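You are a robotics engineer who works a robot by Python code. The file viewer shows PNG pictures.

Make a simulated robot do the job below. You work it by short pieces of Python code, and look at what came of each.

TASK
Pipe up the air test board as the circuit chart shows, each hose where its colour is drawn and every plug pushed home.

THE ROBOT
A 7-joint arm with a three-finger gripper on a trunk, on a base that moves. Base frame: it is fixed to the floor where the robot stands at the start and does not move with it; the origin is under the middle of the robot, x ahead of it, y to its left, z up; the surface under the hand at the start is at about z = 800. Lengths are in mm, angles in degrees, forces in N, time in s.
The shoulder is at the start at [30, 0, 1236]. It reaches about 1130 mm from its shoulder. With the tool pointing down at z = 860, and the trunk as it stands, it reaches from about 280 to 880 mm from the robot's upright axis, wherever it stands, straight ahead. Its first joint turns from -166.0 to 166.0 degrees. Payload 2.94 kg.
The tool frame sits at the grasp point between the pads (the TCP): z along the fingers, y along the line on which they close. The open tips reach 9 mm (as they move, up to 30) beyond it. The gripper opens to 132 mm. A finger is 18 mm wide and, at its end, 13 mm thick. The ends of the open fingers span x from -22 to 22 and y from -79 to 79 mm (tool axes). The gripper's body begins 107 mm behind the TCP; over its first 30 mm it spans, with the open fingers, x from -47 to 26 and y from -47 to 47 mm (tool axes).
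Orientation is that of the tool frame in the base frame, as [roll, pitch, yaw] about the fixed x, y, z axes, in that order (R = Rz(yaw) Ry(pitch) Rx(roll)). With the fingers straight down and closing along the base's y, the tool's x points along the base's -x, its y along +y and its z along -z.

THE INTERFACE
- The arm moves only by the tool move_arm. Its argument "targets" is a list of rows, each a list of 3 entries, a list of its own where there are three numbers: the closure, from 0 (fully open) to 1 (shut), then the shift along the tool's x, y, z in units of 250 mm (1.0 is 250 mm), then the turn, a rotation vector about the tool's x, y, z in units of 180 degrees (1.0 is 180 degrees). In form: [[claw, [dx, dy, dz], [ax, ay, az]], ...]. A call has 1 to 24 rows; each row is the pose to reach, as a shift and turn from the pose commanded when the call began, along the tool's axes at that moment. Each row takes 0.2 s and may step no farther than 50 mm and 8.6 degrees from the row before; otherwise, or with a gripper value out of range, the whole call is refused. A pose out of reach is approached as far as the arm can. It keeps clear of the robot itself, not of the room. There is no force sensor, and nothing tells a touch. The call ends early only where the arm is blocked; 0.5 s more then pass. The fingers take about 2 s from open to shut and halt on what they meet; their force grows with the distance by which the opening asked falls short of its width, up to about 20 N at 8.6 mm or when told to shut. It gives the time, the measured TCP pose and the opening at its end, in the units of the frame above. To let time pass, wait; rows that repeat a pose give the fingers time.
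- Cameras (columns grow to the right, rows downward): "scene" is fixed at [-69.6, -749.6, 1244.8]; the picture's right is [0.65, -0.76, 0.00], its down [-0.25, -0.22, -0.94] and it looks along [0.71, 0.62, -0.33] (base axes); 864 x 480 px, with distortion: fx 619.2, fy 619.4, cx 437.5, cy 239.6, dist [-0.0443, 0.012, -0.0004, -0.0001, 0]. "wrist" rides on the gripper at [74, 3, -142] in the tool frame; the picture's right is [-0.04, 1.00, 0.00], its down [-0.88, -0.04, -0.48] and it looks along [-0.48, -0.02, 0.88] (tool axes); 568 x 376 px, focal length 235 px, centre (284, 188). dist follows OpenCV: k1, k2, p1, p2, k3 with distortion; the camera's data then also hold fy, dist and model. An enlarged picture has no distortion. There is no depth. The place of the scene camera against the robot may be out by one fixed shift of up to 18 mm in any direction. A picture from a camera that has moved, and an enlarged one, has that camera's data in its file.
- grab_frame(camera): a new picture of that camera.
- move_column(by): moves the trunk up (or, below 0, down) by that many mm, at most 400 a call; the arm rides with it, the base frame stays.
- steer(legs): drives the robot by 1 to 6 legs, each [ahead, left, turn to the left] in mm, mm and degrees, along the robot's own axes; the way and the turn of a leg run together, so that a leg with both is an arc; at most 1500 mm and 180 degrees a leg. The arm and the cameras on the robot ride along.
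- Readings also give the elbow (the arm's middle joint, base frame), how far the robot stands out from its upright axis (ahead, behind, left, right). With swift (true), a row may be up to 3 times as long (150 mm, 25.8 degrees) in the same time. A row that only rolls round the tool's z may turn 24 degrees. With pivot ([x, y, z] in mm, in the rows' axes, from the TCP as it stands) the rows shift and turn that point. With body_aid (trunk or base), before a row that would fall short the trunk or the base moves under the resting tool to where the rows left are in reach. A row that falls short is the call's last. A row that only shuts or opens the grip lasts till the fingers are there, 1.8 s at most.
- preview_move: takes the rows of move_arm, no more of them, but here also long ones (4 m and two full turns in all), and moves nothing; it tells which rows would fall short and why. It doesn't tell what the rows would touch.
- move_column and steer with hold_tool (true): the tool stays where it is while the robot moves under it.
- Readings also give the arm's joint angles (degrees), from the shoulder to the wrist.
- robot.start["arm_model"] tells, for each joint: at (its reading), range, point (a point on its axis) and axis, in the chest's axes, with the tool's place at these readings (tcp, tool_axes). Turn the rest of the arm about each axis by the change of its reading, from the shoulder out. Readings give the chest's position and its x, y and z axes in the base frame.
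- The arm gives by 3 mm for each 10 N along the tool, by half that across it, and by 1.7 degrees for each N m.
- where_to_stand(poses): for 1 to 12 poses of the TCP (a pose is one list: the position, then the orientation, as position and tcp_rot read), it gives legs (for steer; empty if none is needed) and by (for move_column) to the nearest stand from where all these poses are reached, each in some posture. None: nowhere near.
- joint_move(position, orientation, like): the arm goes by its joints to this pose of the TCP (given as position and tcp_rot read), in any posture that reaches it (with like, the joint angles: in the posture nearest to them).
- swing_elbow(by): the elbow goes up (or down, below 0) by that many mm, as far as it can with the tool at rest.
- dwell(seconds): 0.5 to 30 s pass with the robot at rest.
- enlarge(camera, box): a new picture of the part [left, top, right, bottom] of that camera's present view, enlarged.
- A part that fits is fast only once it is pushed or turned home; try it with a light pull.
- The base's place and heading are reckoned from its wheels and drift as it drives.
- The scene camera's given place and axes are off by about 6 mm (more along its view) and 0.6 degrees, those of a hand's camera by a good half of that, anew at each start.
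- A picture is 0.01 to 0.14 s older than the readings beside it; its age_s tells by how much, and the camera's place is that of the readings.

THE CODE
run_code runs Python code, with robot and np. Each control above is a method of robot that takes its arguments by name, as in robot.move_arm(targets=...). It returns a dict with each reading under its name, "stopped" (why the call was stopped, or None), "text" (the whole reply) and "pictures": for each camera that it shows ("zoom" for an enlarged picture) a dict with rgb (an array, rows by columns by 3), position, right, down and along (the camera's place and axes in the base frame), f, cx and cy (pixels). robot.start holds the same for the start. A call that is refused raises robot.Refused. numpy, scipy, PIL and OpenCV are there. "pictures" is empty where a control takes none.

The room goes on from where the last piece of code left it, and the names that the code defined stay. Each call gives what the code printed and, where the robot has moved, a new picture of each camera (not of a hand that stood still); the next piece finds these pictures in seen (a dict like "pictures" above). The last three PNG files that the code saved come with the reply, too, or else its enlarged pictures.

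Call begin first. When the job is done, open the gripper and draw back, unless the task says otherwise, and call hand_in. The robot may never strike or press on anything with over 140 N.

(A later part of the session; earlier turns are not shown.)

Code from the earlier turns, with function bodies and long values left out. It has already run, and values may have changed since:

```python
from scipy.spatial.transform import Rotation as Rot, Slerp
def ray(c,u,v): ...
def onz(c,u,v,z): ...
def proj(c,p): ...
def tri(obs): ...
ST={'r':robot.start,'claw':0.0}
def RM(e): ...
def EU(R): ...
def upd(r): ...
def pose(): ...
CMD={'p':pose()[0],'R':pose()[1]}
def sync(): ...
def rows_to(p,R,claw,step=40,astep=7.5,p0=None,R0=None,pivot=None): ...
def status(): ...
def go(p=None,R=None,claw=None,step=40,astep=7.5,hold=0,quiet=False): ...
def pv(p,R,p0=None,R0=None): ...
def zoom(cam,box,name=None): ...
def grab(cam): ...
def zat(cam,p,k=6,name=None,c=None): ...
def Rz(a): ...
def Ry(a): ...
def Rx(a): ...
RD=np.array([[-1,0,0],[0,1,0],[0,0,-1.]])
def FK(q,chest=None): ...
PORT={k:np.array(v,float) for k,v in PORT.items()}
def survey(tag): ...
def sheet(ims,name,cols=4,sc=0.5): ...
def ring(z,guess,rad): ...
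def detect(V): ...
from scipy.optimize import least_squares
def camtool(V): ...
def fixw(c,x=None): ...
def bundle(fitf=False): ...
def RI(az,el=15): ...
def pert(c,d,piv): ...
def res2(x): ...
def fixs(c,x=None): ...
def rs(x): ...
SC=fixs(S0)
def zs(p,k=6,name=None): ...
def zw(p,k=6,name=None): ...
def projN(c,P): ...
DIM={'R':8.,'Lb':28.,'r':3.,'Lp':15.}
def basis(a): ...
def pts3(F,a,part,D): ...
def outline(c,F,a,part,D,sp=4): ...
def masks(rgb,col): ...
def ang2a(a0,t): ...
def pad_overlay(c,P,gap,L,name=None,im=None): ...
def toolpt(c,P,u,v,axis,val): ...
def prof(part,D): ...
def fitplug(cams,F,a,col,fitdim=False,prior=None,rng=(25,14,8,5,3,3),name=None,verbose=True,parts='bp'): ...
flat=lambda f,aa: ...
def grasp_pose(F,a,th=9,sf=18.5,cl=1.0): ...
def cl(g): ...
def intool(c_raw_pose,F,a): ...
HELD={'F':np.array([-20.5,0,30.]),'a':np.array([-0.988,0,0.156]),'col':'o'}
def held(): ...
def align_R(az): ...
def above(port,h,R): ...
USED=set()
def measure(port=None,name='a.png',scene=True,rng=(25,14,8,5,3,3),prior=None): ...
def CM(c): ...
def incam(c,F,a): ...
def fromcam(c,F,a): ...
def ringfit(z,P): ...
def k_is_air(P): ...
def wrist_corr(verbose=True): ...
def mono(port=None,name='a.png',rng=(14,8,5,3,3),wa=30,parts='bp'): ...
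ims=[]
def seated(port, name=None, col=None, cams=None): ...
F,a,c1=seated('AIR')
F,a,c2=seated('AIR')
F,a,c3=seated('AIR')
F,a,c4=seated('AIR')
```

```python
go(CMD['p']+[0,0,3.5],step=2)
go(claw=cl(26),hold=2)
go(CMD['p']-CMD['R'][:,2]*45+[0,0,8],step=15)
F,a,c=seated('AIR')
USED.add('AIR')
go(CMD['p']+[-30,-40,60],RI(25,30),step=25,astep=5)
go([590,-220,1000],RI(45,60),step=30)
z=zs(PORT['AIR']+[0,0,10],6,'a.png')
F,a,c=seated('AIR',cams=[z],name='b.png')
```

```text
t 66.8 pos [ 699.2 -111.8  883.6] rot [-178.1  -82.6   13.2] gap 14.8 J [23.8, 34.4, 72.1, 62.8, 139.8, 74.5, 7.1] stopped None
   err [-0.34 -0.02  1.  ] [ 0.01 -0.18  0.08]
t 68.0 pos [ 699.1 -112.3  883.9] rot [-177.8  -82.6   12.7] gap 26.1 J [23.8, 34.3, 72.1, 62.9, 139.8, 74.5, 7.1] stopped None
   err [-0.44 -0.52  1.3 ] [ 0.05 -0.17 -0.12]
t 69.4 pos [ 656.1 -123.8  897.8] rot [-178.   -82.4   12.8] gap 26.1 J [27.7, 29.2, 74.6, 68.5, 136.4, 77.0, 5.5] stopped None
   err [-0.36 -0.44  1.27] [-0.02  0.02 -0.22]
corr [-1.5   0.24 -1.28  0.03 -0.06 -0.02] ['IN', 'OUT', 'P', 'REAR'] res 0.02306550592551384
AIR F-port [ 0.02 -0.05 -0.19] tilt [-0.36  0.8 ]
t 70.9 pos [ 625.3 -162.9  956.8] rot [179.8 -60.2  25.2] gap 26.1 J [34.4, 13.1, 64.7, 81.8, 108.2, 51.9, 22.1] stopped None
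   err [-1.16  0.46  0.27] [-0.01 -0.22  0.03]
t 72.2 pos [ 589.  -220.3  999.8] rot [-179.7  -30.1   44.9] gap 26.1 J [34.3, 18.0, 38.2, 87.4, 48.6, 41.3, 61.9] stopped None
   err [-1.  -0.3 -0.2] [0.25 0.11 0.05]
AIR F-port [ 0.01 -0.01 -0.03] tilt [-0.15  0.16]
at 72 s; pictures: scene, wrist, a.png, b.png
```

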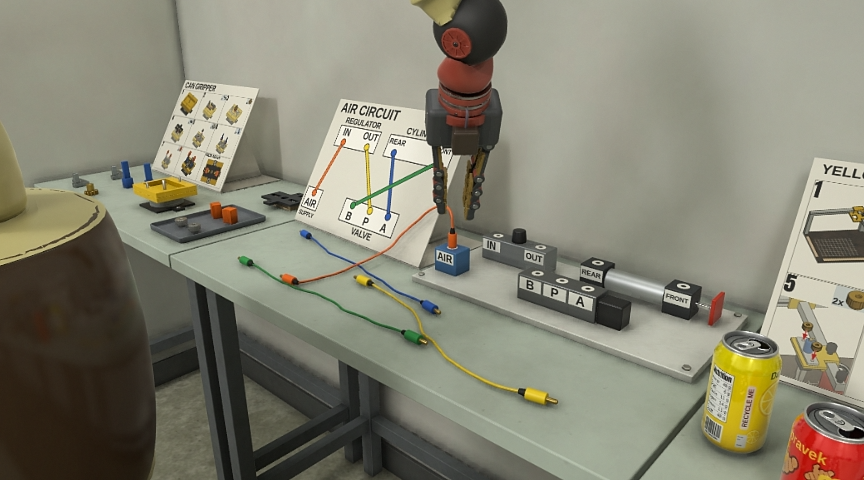

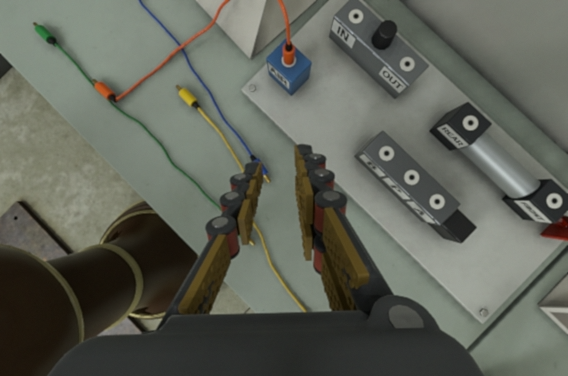

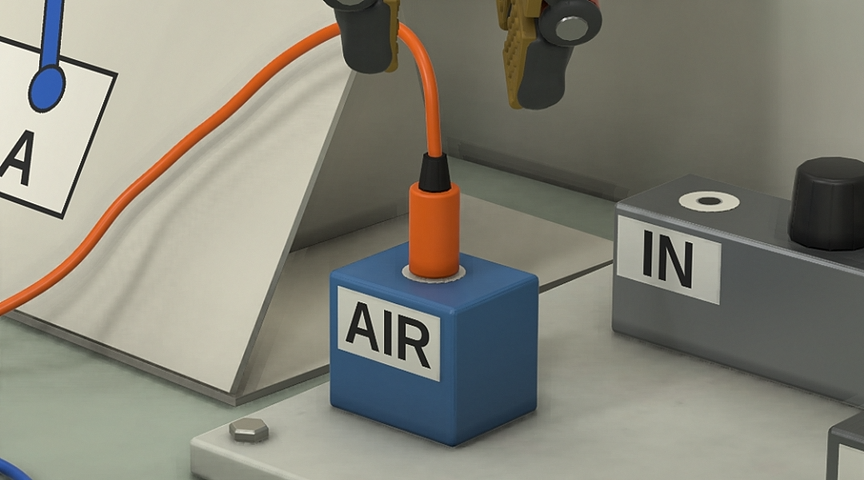

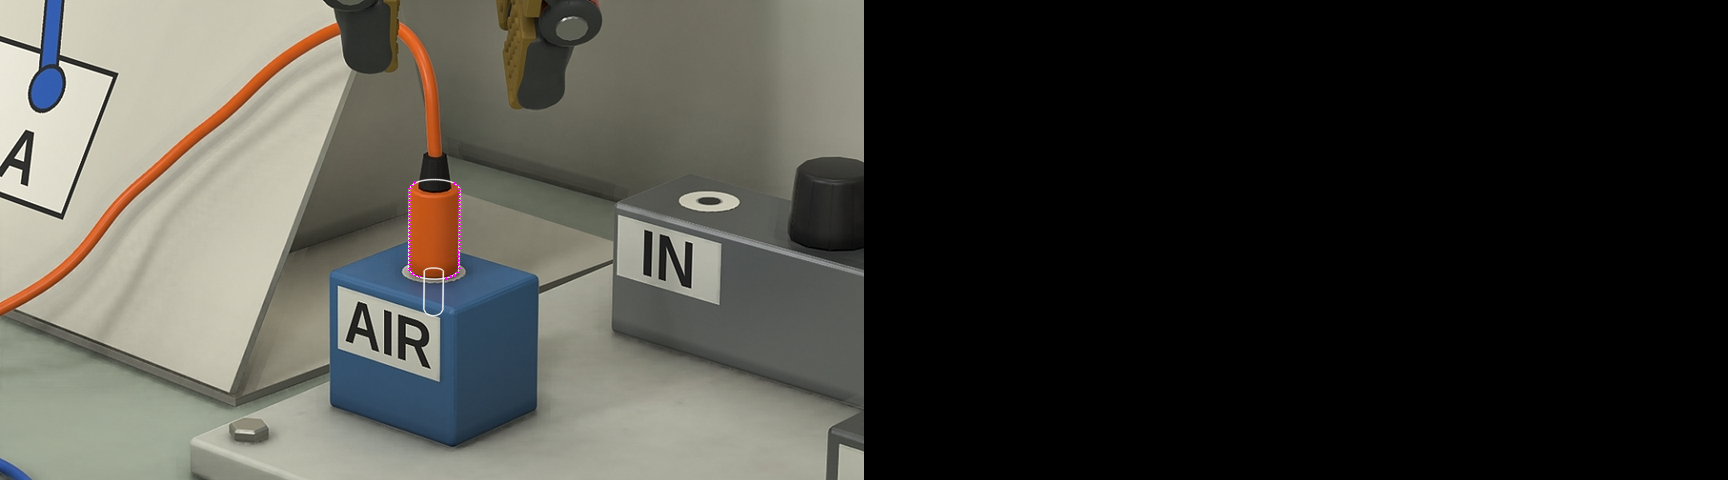

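```python
go([540,-100,1000],Rz(-40)@RD)
go([520,20,980],Rz(40)@RD)
go([510,60,900],Rz(90)@RD,claw=cl(36),hold=2)
p=onz(SC,288,279,807);print(p)
za=zs(p,6,'a.png');zb=zw(p,3,'b.png')
```

```text
t 76.0 pos [ 539.8  -99.4 1000.5] rot [-179.8    0.1  139.9] gap 26.1 J [11.2, 9.6, 39.2, 94.5, -0.3, 36.3, 29.2] stopped None
   err [-0.2  0.6  0.5] [-0.22  0.05 -0.1 ]
t 78.8 pos [519.1  21.1 979.4] rot [-179.8   -0.1 -139.9] gap 26.1 J [-2.3, 8.0, 41.3, 98.3, 0.0, 32.2, -37.8] stopped None
   err [-0.9  1.1 -0.6] [-0.22 -0.05  0.1 ]
t 80.7 pos [508.6  60.7 900.9] rot [-179.9   -0.1  -89.6] gap 36.2 J [-7.1, 14.7, 45.5, 95.8, -0.1, 23.6, -83.2] stopped None
   err [-1.4  0.7  0.9] [-0.1 -0.1  0.4]
[512.22  97.19 807.  ]
at 81 s; pictures: scene, wrist, a.png, b.png
```

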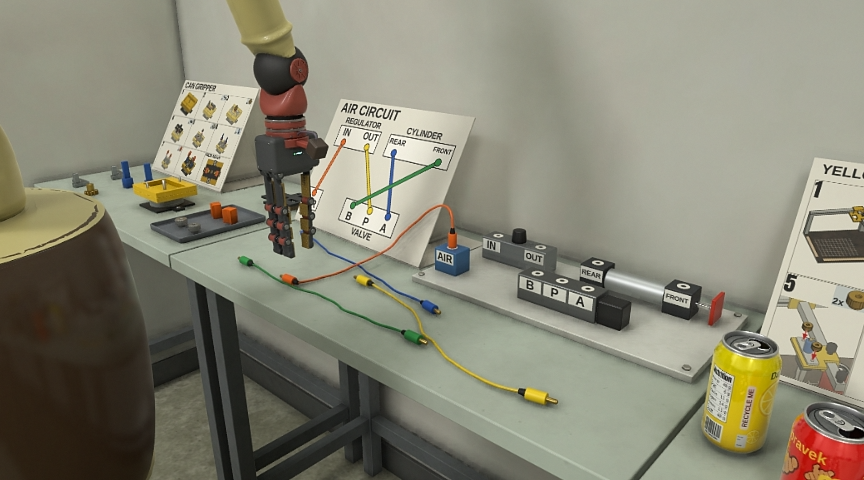

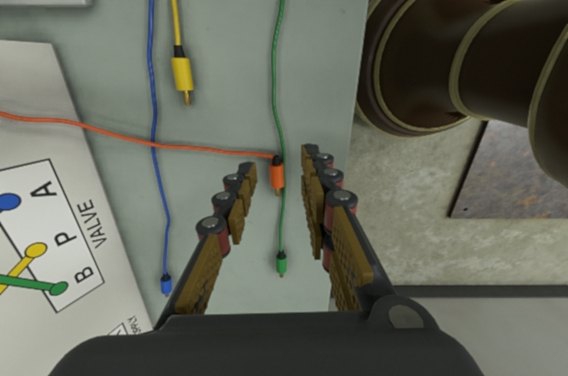

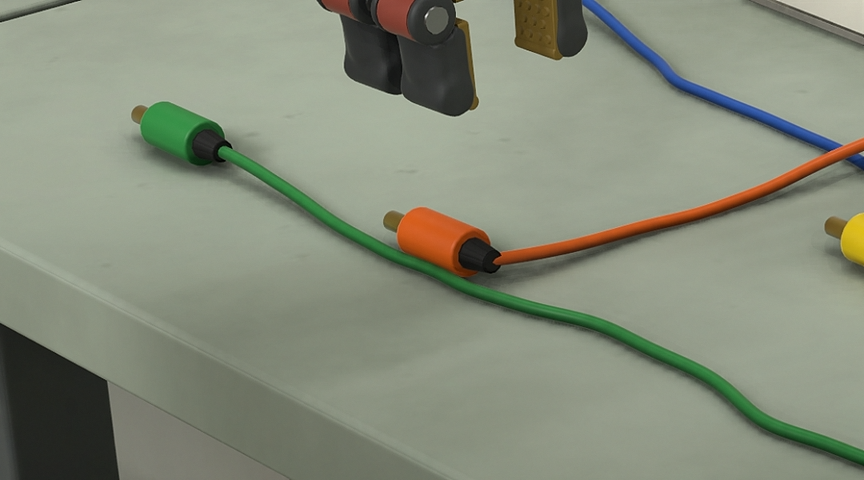

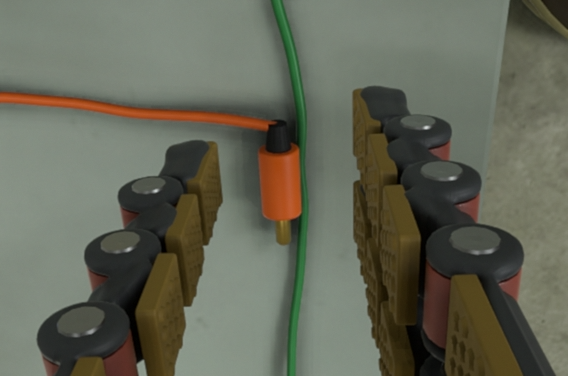

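```python
def locate(Fg,ag,col,name='a.png',scene=False):
    Fg=np.array(Fg,float);ag=np.array(ag,float)
    c=zw(Fg-ag*8,6);F,a,_=fitplug([c],Fg,ag,col,prior=flat,name=name,rng=(40,25,14,8,5,3,3));return F,a,c
Fg=onz(zb,282,212,806.8);Bg=onz(zb,279,152,806.8);ag=(Fg-Bg)/np.linalg.norm(Fg-Bg)
F,a,c=locate(Fg,ag,'o')
gp,gR=grasp_pose(F,a,th=0,sf=13,cl=4.9)
go(gp+[0,0,25],gR,claw=cl(30),hold=2)
F,a,c=locate(F,a,'o')
gp,gR=grasp_pose(F,a,th=0,sf=13,cl=4.9)
go(gp,gR,step=8,hold=1)
go(claw=cl(19),hold=1)
go(claw=cl(9),hold=3)
zs(F,6,'b.png')
go(CMD['p']+[0,0,8],step=4)
zw(F+[0,0,8],4,'c.png')
```

```text
plug F [513.34 107.8  806.85] a [-0.007, 1.0, 0.0] tip [513.24 121.3  806.85] rms 0.31 [(0, 'b', 85), (0, 'p', 45)] 
t 81.8 pos [511.8  92.8 858.2] rot [179.8  -0.1 -89.7] gap 29.5 J [-11.2, 20.3, 46.7, 91.9, -0.5, 21.2, -78.8] stopped None
   err [-1.63 -2.   -0.2 ] [-0.1   0.2  -0.13]
plug F [514.26 108.25 806.86] a [-0.008, 1.0, 0.0] tip [514.15 121.75 806.86] rms 0.36 [(0, 'b', 108), (0, 'p', 59)] 
t 83.1 pos [512.9  95.6 833.9] rot [179.8  -0.1 -89.6] gap 29.5 J [-11.2, 23.3, 47.5, 89.9, -0.4, 19.3, -78.7] stopped None
   err [-1.47  0.35  0.5 ] [-0.1   0.2  -0.07]
t 84.0 pos [512.6  95.3 833.8] rot [-179.8    0.   -89.6] gap 19.4 J [-11.1, 23.0, 47.7, 90.2, 0.2, 18.7, -79.5] stopped None
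   err [-1.77  0.05  0.4 ] [ 0.   -0.2  -0.07]
t 85.6 pos [512.9  95.7 833.5] rot [-179.9   -0.1  -89.6] gap 14.9 J [-11.2, 23.2, 47.6, 90.0, -0.1, 18.9, -79.1] stopped None
   err [-1.47  0.45  0.1 ] [-0.1  -0.1  -0.07]
t 86.3 pos [513.5  97.2 841.3] rot [-179.9   -0.1  -89.6] gap 14.9 J [-11.1, 22.3, 47.3, 90.6, -0.1, 19.5, -79.2] stopped None
   err [-0.87  1.95 -0.1 ] [-0.1  -0.1  -0.07]
at 86 s; pictures: scene, wrist, a.png, b.png, c.png
```

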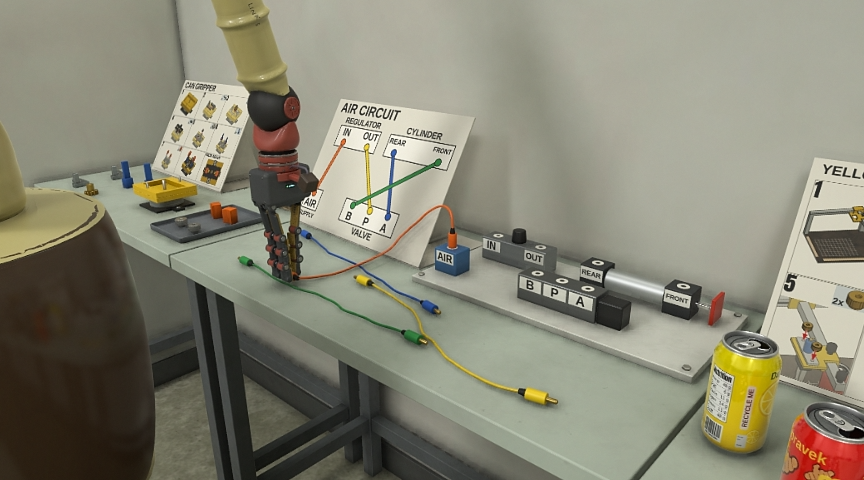

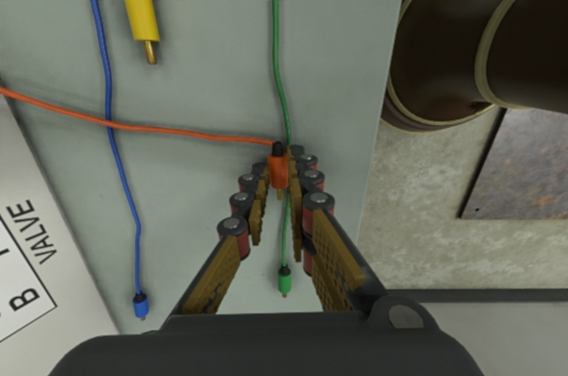

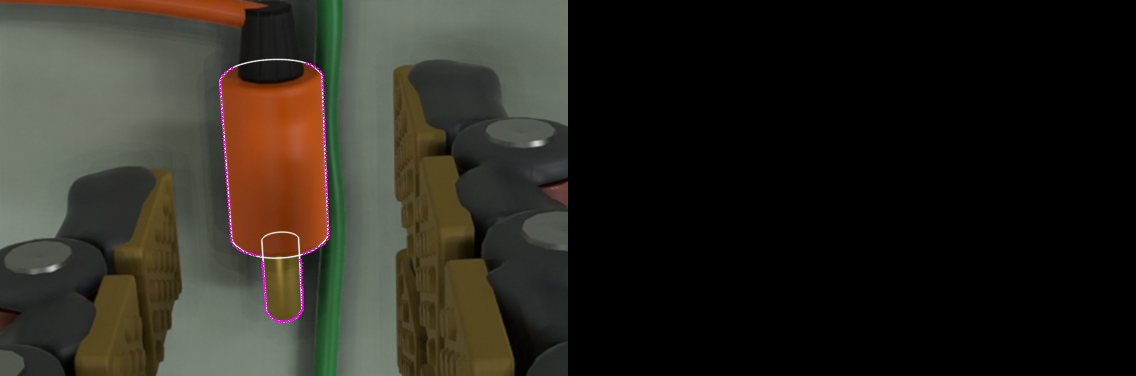

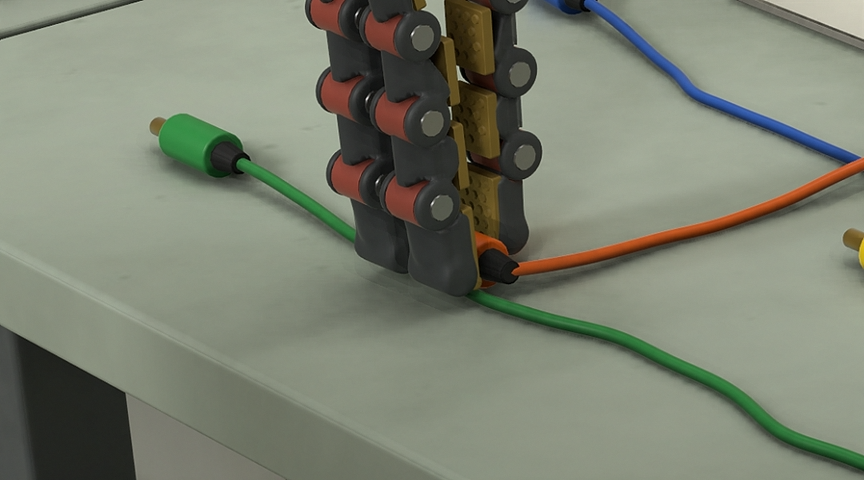

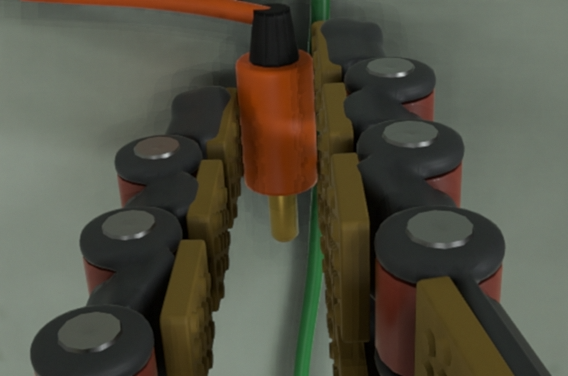

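```python
R2=Rz(40)@CMD['R'];p2=np.array([562,85,CMD['p'][2]])
go(p2,R2,step=15,astep=5)
go(p2+[0,0,-8],step=4,hold=1)
go(claw=cl(30),hold=2)
a=Rz(40)@a;F=np.array([562,85,806.8])+a*13
gp,gR=grasp_pose(F,a,sf=21)
go(gp+[0,0,15],gR,step=8,astep=3,hold=2)
F,a,c=locate(F,a,'o')
```

```text
t 88.3 pos [559.   85.4 841.7] rot [179.7   0.  -49.4] gap 8.7 J [-9.2, 26.8, 44.3, 84.8, -0.5, 24.1, -121.0] stopped None
   err [-3.   0.4  0.3] [-0.19  0.23  0.13]
t 89.4 pos [563.2  83.8 840.2] rot [179.7  -0.1 -49.4] gap 10.1 J [-9.1, 27.6, 44.1, 84.0, -0.9, 24.2, -120.6] stopped None
   err [ 1.2 -1.2  6.8] [-0.27  0.16  0.13]
t 90.8 pos [562.2  85.5 835.7] rot [179.9  -0.3 -49.1] gap 31.2 J [-9.2, 27.5, 44.4, 84.3, -0.8, 23.5, -120.9] stopped None
   err [0.2 0.5 2.3] [-0.29 -0.12  0.43]
t 92.3 pos [569.3  75.2 847.7] rot [179.9   8.9 -49.5] gap 30.1 J [-4.4, 29.9, 42.2, 80.8, 13.2, 33.0, -137.7] stopped None
   err [-0.86 -0.24  0.07] [-0.14  0.01  0.05]
plug F [546.39  95.88 806.8 ] a [-0.717, 0.697, -0.0] tip [536.71 105.29 806.8 ] rms 0.57 [(0, 'b', 15)]
at 92 s; pictures: scene, wrist, a.png
```

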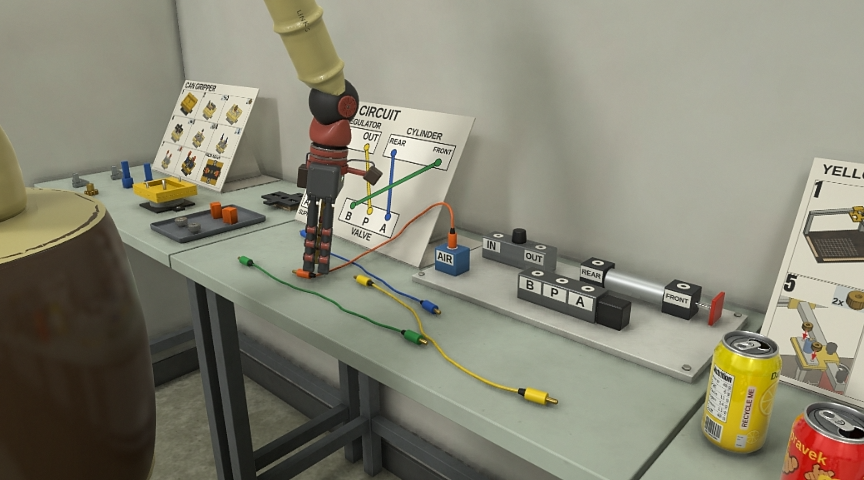

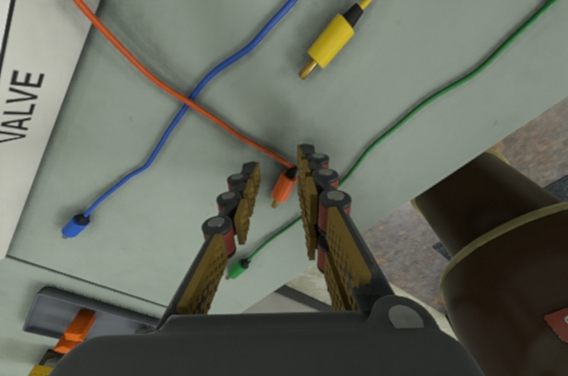

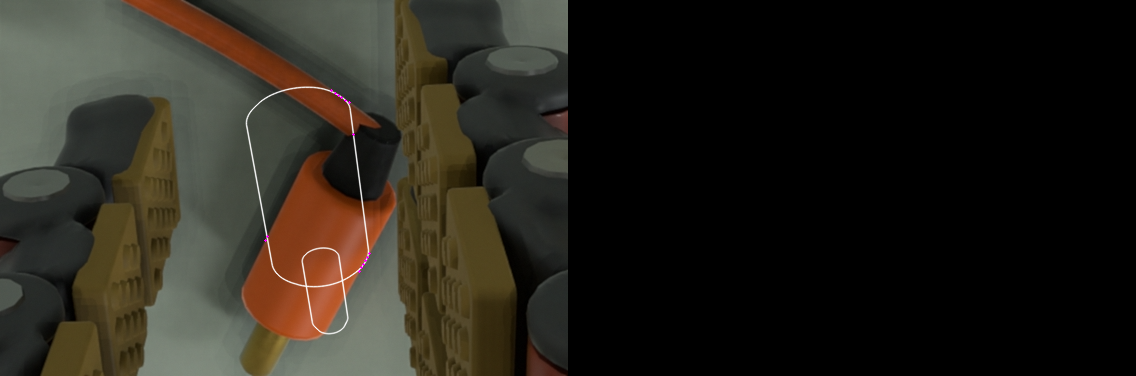

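```python
Fg=onz(c,283,308,806.8);Bg=onz(c,355,180,806.8);ag=(Fg-Bg)/np.linalg.norm(Fg-Bg)
go(CMD['p']+[0,0,20],step=8,hold=1)
F,a,c=locate(Fg,ag,'o')
gp,gR=grasp_pose(F,a,th=8,sf=19,cl=0.7)
go(gp+[0,0,25],gR,step=10,astep=4,hold=2)
F,a,c=locate(F,a,'o')
zw(F,2.5,'b.png')
```

```text
t 93.5 pos [568.6  76.1 866.5] rot [179.9   8.9 -49.5] gap 30.1 J [-4.4, 27.8, 41.6, 82.0, 12.6, 34.4, -137.0] stopped None
   err [-1.56  0.66 -1.13] [-0.14  0.01  0.05]
plug F [545.83 108.21 806.82] a [-0.271, 0.963, -0.0] tip [542.17 121.21 806.82] rms 0.26 [(0, 'b', 95), (0, 'p', 45)] 
t 95.3 pos [550.3  86.8 857.1] rot [179.7   7.9 -74.2] gap 30.1 J [-5.4, 25.4, 43.5, 86.5, 17.4, 27.0, -116.2] stopped None
   err [-1.78  0.79  0.08] [-0.18  0.26  0.12]
plug F [545.29 108.16 806.86] a [-0.27, 0.963, -0.0] tip [541.64 121.15 806.86] rms 0.35 [(0, 'b', 104), (0, 'p', 51)]
at 95 s; pictures: scene, wrist, a.png, b.png
```

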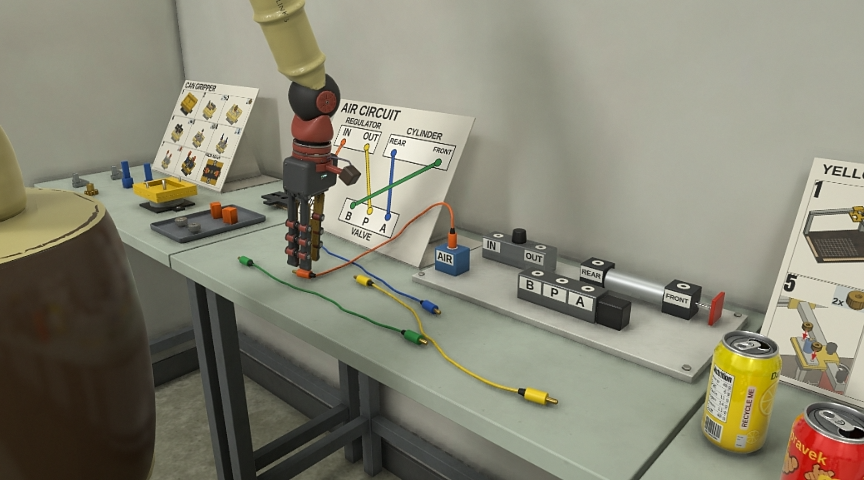

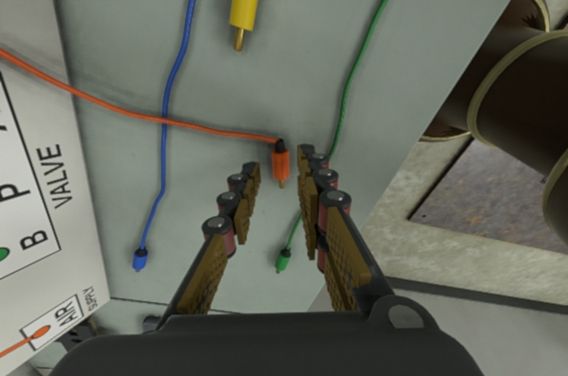

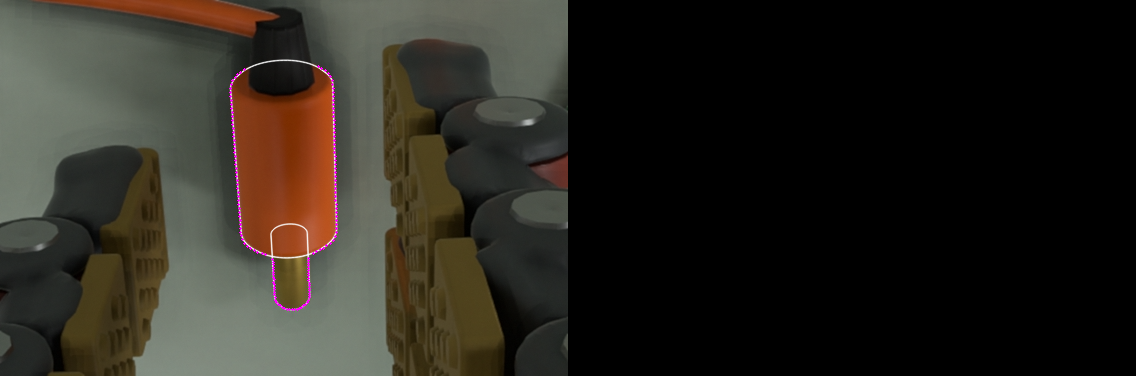

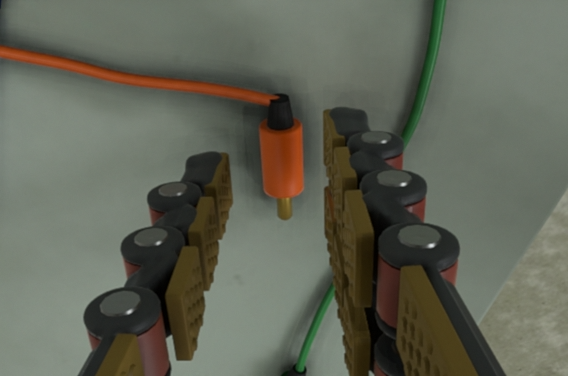

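```python
def grip(F,a,col,th=8,sf=19.5,clr=0.7,name='a.png'):
    gp,gR=grasp_pose(F,a,th=th,sf=sf,cl=clr)
    go(gp,gR,step=8,astep=3,hold=2)
    go(claw=cl(19),hold=1,quiet=True)
    go(claw=1.0,hold=3)
    c=zw(F-a*4,6);F1,a1,_=fitplug([c],F,a,col,prior=flat,name=name)
    HELD['col']=col;HELD['cam']=incam(c,F1,a1);HELD['F'],HELD['a']=intool(pose(),F1,a1)
    print('cam',HELD['cam'],'tool',HELD['F'],HELD['a'])
def okgrip():
    g=ST['r']['finger_gap']
    if not 14<g<15.6: raise Exception('grip changed %s'%g)
grip(F,a,'o');okgrip()
go(CMD['p']+[0,0,30],step=10);okgrip()
go([560,30,930],step=25);okgrip()
def ikq(p,R,q0,w=None):
    q0=np.array(q0,float)
    def rf(q):
        P,Q,_=FK(q);return np.concatenate([P-p,300*Rot.from_matrix(Q@R.T).as_rotvec(),(q-q0)[1:4]*0.02,(q-q0)*0.001])
    s=least_squares(rf,q0);return s.x
for az in [25,30,35]:
    R=align_R(az);p=above('IN',0,R)
    print(az,ikq(p,R,[30,45,58,55,-55,-62,-160]))
print(FK(ST['r']['joint angles'])[0]-pose()[0])
```

```text
t 96.6 pos [550.6  85.1 831.1] rot [179.8   8.  -74.1] gap 30.1 J [-5.3, 27.9, 44.6, 84.7, 18.5, 25.3, -117.5] stopped None
   err [-1.05 -0.37 -0.92] [-0.05  0.19  0.26]
t 99.2 pos [550.2  84.9 830.8] rot [-179.9    8.   -74. ] gap 14.9 J [-5.2, 27.7, 44.9, 84.8, 19.1, 24.9, -118.2] stopped None
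   err [-1.45 -0.57 -1.22] [ 0.03 -0.1   0.32]
plug F [544.05 109.09 806.82] a [-0.271, 0.963, 0.0] tip [540.39 122.08 806.82] rms 0.60 [(0, 'b', 109), (0, 'p', 50)] 
cam (array([ -3.55,   4.42, 199.73]), array([0.04, 0.81, 0.59])) tool [-21.37  -0.71  27.22] [-0.99 -0.    0.14]
t 100.3 pos [550.6  85.9 860.9] rot [-179.9    8.   -74. ] gap 14.9 J [-5.3, 24.6, 43.8, 86.8, 17.7, 27.0, -116.6] stopped None
   err [-1.05  0.43 -1.12] [ 0.03 -0.1   0.32]
t 101.5 pos [558.4  29.9 930.3] rot [180.    7.9 -74.2] gap 14.9 J [0.7, 18.6, 40.8, 89.5, 13.6, 34.0, -118.1] stopped None
   err [-1.6 -0.1  0.3] [-0.1  -0.03  0.14]
25 [  25.48   50.2    54.68   49.59  -56.26  -66.68 -158.99]
30 [  26.89   52.79   52.53   46.73  -63.47  -67.97 -155.15]
35 [  28.05   55.8    49.97   43.62  -70.25  -69.69 -151.27]
[-3.98  0.72  2.47]
at 101 s; pictures: scene, wrist, a.png
```

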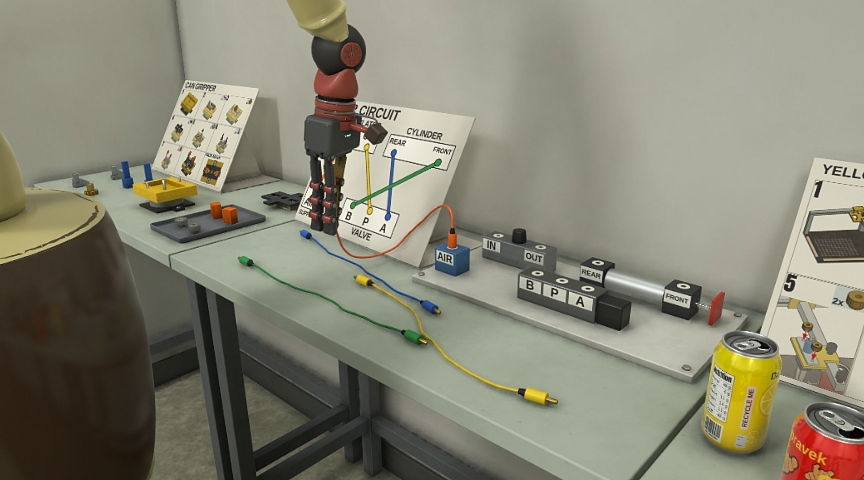

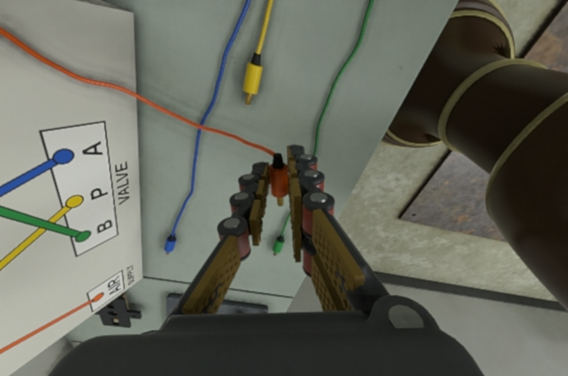

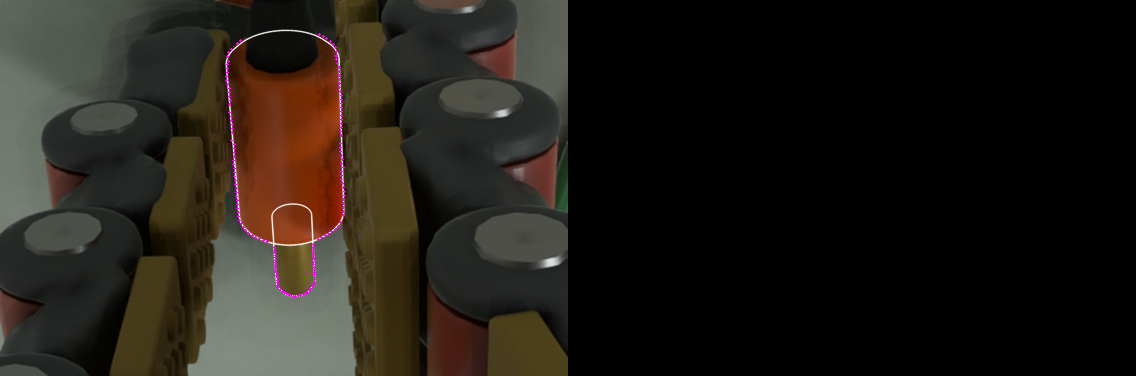

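```python
def Q(): return np.array(ST['r']['joint angles'],float)
def wristR(q567,q=None):
    q=Q() if q is None else q
    return FK(list(q[:4])+list(q567))[1]
go([580,-90,990],Rz(125)@RD,step=25,astep=5);okgrip()
R=wristR([-10,25,-148]);print(EU(R),R[:,2])
go([610,-130,990],R,step=20,astep=4);okgrip()
R=wristR([-30,18,-150]);print(EU(R),R[:,2])
go([620,-150,990],R,step=20,astep=4);okgrip()
print(ST['r']['text'])
```

```text
t 103.2 pos [578.8 -90.5 990.2] rot [179.8   0.  -55.1] gap 14.9 J [9.5, 15.2, 37.7, 88.7, -0.2, 38.3, -134.3] stopped None
   err [-1.2 -0.5  0.2] [-0.11  0.16 -0.1 ]
[-178.53  -14.22  -33.09] [ 0.22 -0.11 -0.97]
t 105.2 pos [ 609.  -130.5  991.1] rot [-178.5  -14.1  -33. ] gap 14.9 J [11.0, 11.7, 40.9, 91.5, -10.3, 22.3, -149.1] stopped None
   err [-1.  -0.5  1.1] [0.09 0.09 0.1 ]
[171.48 -20.31 -12.26] [ 0.3  -0.22 -0.93]
t 106.8 pos [ 619.3 -148.3  991.1] rot [171.5 -20.2 -12.2] gap 14.9 J [10.4, 9.0, 45.5, 90.7, -32.3, 17.1, -147.1] stopped None
   err [-0.7  1.7  1.1] [0.04 0.11 0.07]
clock: 106.8
position: [619.3, -148.3, 991.1]
tcp_rot: [171.5, -20.2, -12.2]
finger_gap: 14.9
joint angles: [10.4, 9.0, 45.5, 90.7, -32.3, 17.1, -147.1]
elbow: [267.3, -42.1, 1558.9]
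joints allow a turn about the tool's z of: [330.0, -40.0]
trunk travel left (down, up): [-305.0, 235.0]
robot x, y, heading: [-3.3, 0.5, -0.0]
stands out: [661.0, 270.0, 274.0, 270.0]
chest position: [5.5, 0.3, 1239.2]
chest axes: [[1.0, 0.0, -0.0044], [0.0, 1.0, -0.0001], [0.0044, 0.0001, 1.0]]
at 107 s; pictures: scene, wrist
```

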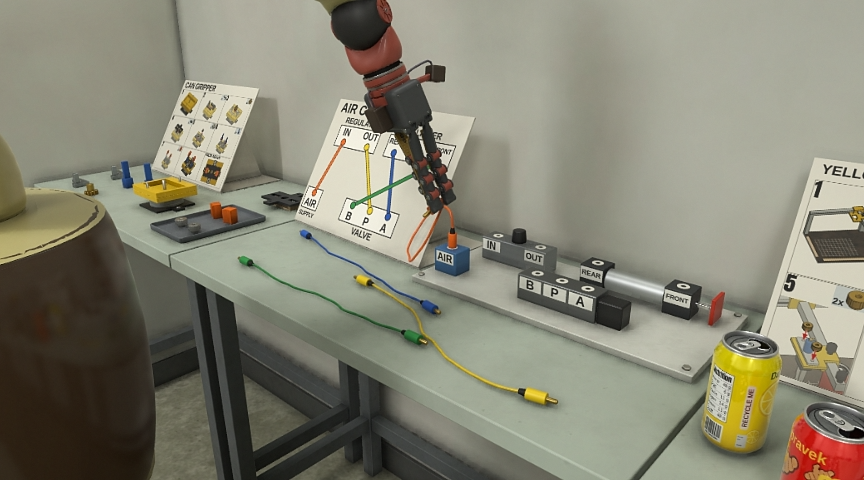

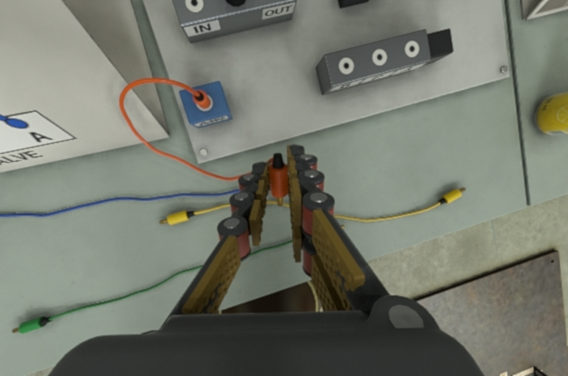

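```python
def cross(p,R,like,run=True):
    q0=Q();off=pose()[0]-FK(q0)[0]
    q1=ikq(np.array(p)-off,R,like);print('q1',q1)
    pts=np.array([FK(q0+(q1-q0)*t)[0]+off for t in np.linspace(0,1,9)]);print(pts.min(0),pts.max(0))
    if run and np.abs(q1[6])<170 and pts[:,2].min()>930:
        r=upd(robot.joint_move(position=list(map(float,p)),orientation=EU(R).tolist(),like=q1.tolist()))
        CMD['p']=np.array(p,float);CMD['R']=R;status();print(pose()[0]-CMD['p'])
cross([630,-170,985],RI(25,48),[22,15,52,85,-60,-25,-140])
okgrip()
```

```text
q1 [  29.8    10.91   51.74   87.98  -92.88  -33.27 -132.99]
[ 619.3  -193.97  985.  ] [ 666.96 -148.3   995.95]
Traceback (most recent call last):
  File "code30", line 9, in <module>
    cross([630,-170,985],RI(25,48),[22,15,52,85,-60,-25,-140])
    ~~~~~^^^^^^^^^^^^^^^^^^^^^^^^^^^^^^^^^^^^^^^^^^^^^^^^^^^^^
  File "code30", line 7, in cross
    r=upd(robot.joint_move(position=list(map(float,p)),orientation=EU(R).tolist(),like=q1.tolist()))
          ~~~~~~~~~~~~~~~~^^^^^^^^^^^^^^^^^^^^^^^^^^^^^^^^^^^^^^^^^^^^^^^^^^^^^^^^^^^^^^^^^^^^^^^^^
Refused: it found no way there; nothing moved
at 107 s; pictures: scene, wrist
```

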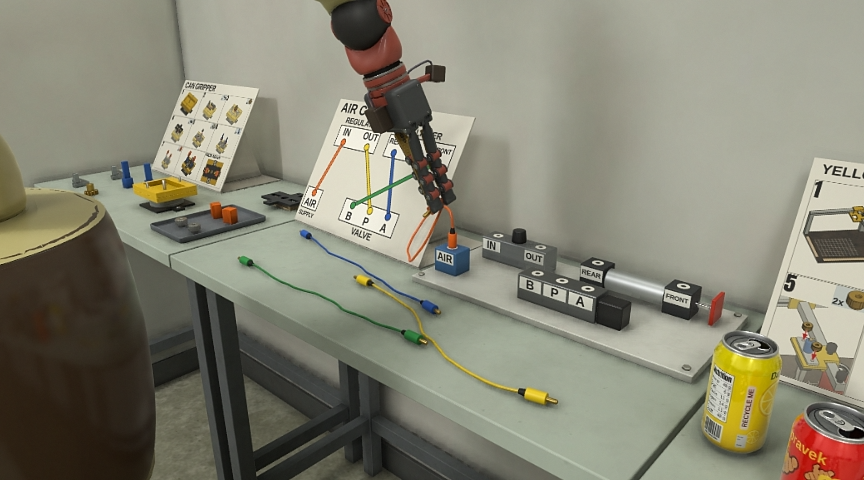

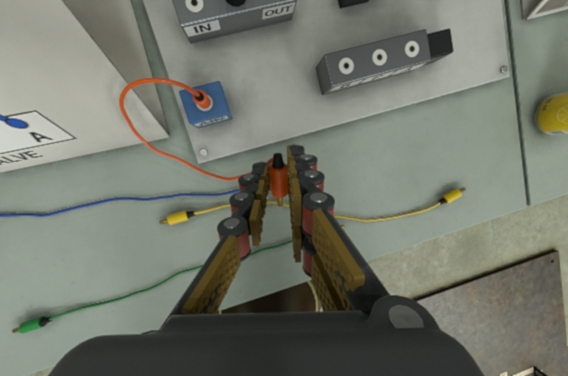

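```python
def jrows(q1,n):
    q0=Q();p0,R0,_=FK(q0);rows=[];ps=[]
    for t in np.linspace(0,1,n+1)[1:]:
        p,R,_=FK(q0+(np.array(q1)-q0)*t);d=R0.T@(p-p0);rv=Rot.from_matrix(R0.T@R).as_rotvec()
        rows.append([float(ST['claw']),(d/250).tolist(),(rv/np.pi).tolist()]);ps.append(CMD['p']+CMD['R']@d)
    return rows,np.array(ps),CMD['R']@Rot.from_rotvec(rv).as_matrix()
go([560,-215,975],step=20);okgrip()
q1=Q();q1[5]=-15
rows,ps,R1=jrows(q1,7);print(ps,EU(R1))
print(robot.preview_move(targets=rows)['text'])
```

```text
t 108.6 pos [ 558.8 -216.1  975.4] rot [171.6 -20.3 -12.4] gap 14.9 J [19.6, 6.7, 46.3, 97.3, -34.4, 10.2, -152.9] stopped None
   err [-1.2 -1.1  0.4] [ 0.11 -0.01 -0.1 ]
[[ 575.57 -210.55  979.62]
 [ 590.75 -205.88  985.21]
 [ 605.49 -201.02  991.73]
 [ 619.73 -195.98  999.18]
 [ 633.41 -190.79 1007.5 ]
 [ 646.48 -185.47 1016.68]
 [ 658.89 -180.03 1026.68]] [-177.64  -42.68  -10.86]
every row is in reach
at 109 s; pictures: scene, wrist
```

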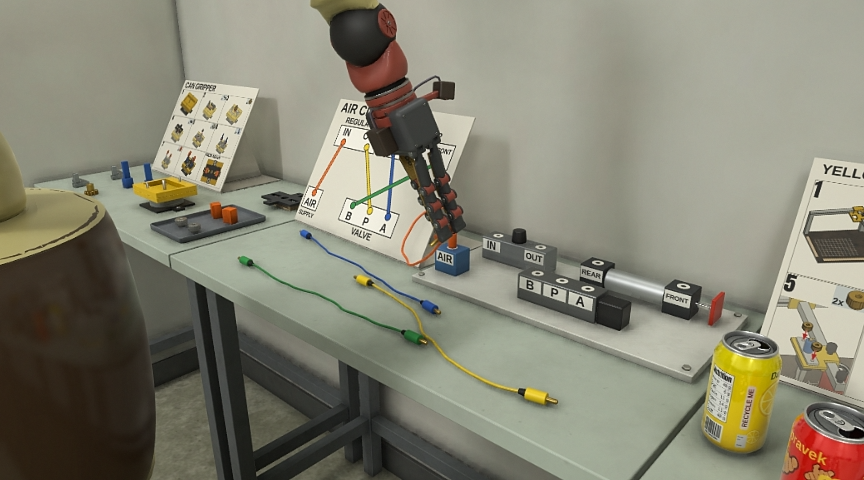

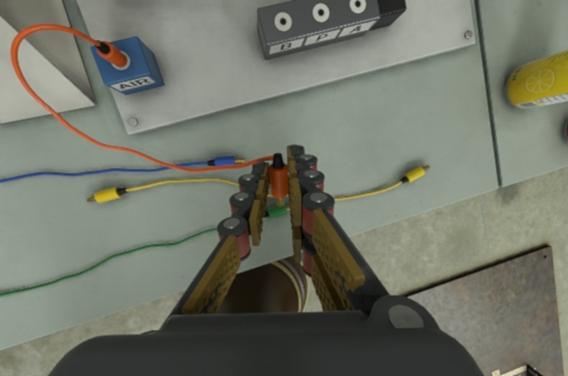

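```python
def jgo(q1,n):
    rows,ps,R1=jrows(q1,n)
    r=upd(robot.move_arm(targets=rows))
    if r['stopped']: print(r['text']);sync()
    else: CMD['p']=ps[-1];CMD['R']=R1
    status();print(pose()[0]-CMD['p'],np.degrees(Rot.from_matrix(pose()[1]@CMD['R'].T).as_rotvec()))
jgo(q1,5);okgrip()
print(pv([660,-200,950],RI(30,45)))
```

```text
t 110.7 pos [ 658.5 -180.3 1025.6] rot [-177.7  -42.9  -10.7] gap 14.9 J [19.4, 2.8, 51.4, 93.9, -38.1, -13.4, -149.0] stopped None
[-0.39 -0.27 -1.08] [-0.09 -0.21  0.12]
every row is in reach
at 111 s; pictures: scene, wrist
```

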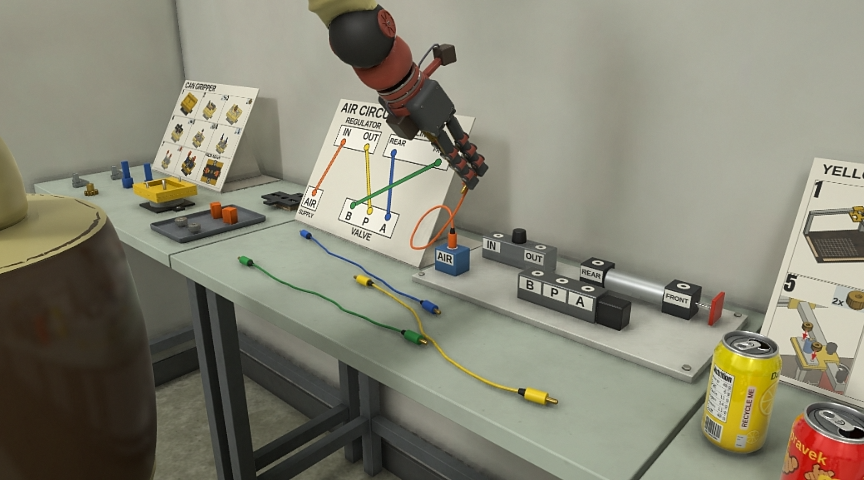

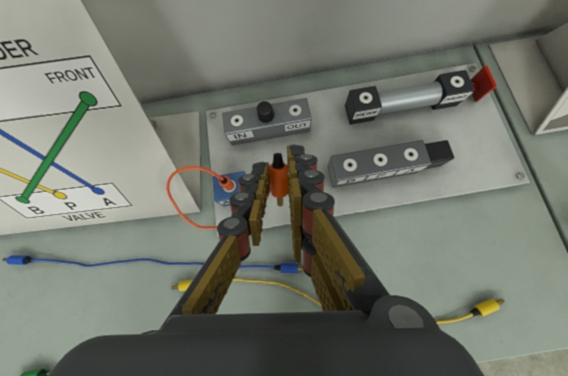

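```python
def stereo(name='a.png'):
    cor=wrist_corr();F,a=held();c=cor(zw(F-a*4,6));F0,a0=fromcam(c,*HELD['cam']);z=zs(F0-a0*4,6)
    F1,a1,_=fitplug([c,z],F0,a0,HELD['col'],name=name,rng=(14,8,5,3,3))
    new=incam(c,F1,a1);print('was',HELD['cam'],'\nstereo',new)
    return new
go([665,-205,985],RI(34,45),step=20,astep=4,hold=2);okgrip()
new=stereo()
```

```text
t 113.6 pos [ 665.  -204.9  984.5] rot [-180.   -44.8   34.2] gap 14.9 J [33.2, 28.7, 29.5, 91.3, -100.7, -41.5, -135.3] stopped None
   err [ 0.   0.1 -0.5] [-0.11  0.17  0.2 ]
corr [-0.86 -0.08  0.46 -0.01  0.    0.1 ] ['IN', 'OUT', 'REAR', 'FRONT'] res 0.02499527047427132
plug F [ 668.82 -201.17  950.81] a [-0.514, -0.344, -0.786] tip [ 661.88 -205.81  940.2 ] rms 0.59 [(0, 'b', 110), (0, 'p', 50), (1, 'b', 38), (1, 'p', 37)] 
was (array([ -3.55,   4.42, 199.73]), array([0.04, 0.81, 0.59])) 
stereo (array([ -3.68,   4.32, 198.87]), array([0.03, 0.82, 0.58]))
at 114 s; pictures: scene, wrist, a.png
```

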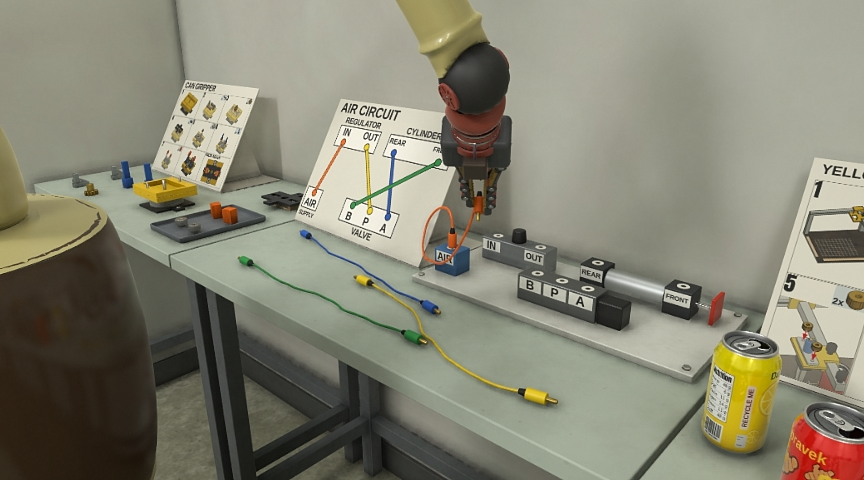

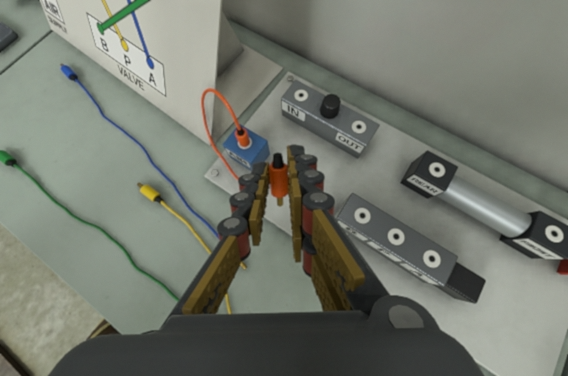

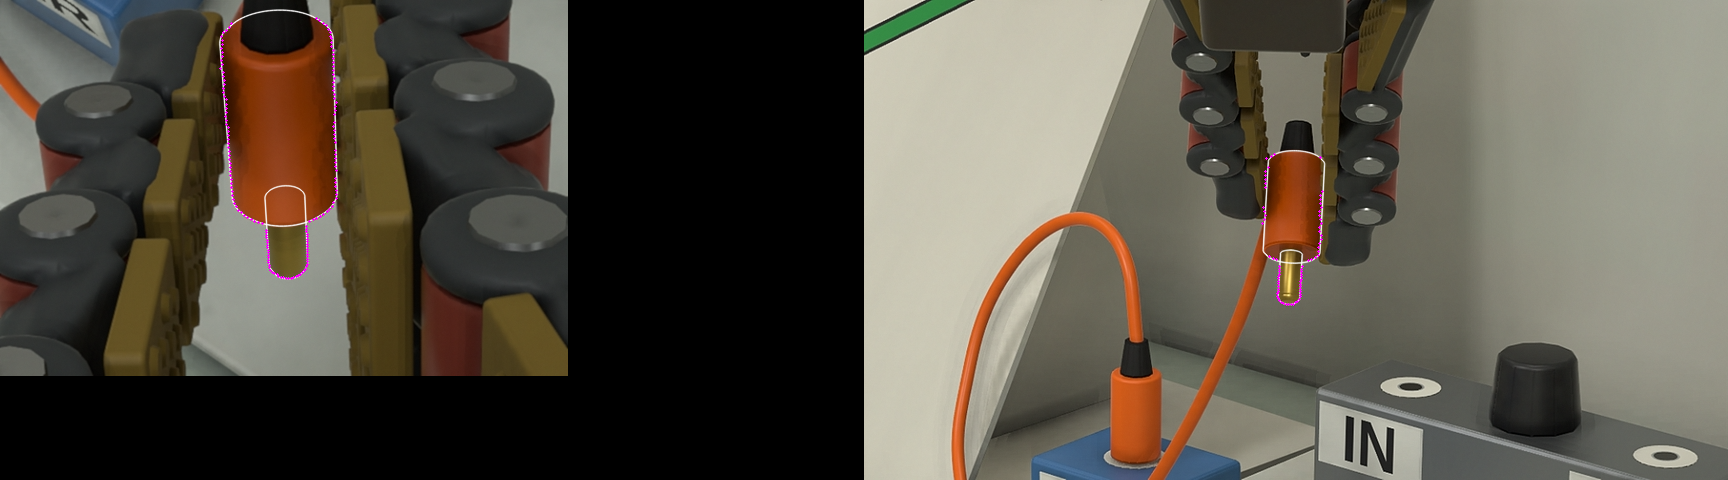

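```python
HELD['cam']=new
def sethand():
    c=fixw(grab('wrist'));HELD['F'],HELD['a']=intool(pose(),*fromcam(c,*HELD['cam']))
sethand()
go([700,-135,1090],RI(28,25),step=20,astep=4);okgrip()
z1=zs([740,-110,980],2)
go([790,-135,1060],RI(28,12),step=20,astep=4,hold=2);okgrip()
z2=zs([760,-110,960],2)
sheet([z1['rgb'],z2['rgb']],'a.png',2,1)
```

```text
t 115.4 pos [ 698.7 -134.6 1090.1] rot [-180.   -64.9   27.9] gap 14.9 J [28.8, 17.3, 36.8, 96.1, -73.6, -52.2, -148.5] stopped None
   err [-1.3  0.4  0.1] [-0.05  0.09 -0.1 ]
t 117.1 pos [ 790.  -134.  1059.1] rot [179.  -77.9  28.9] gap 14.9 J [26.1, 31.9, 38.3, 80.5, -63.1, -62.4, -153.9] stopped None
   err [ 0.   1.  -0.9] [-0.23 -0.01 -0.08]
at 117 s; pictures: scene, wrist, a.png
```

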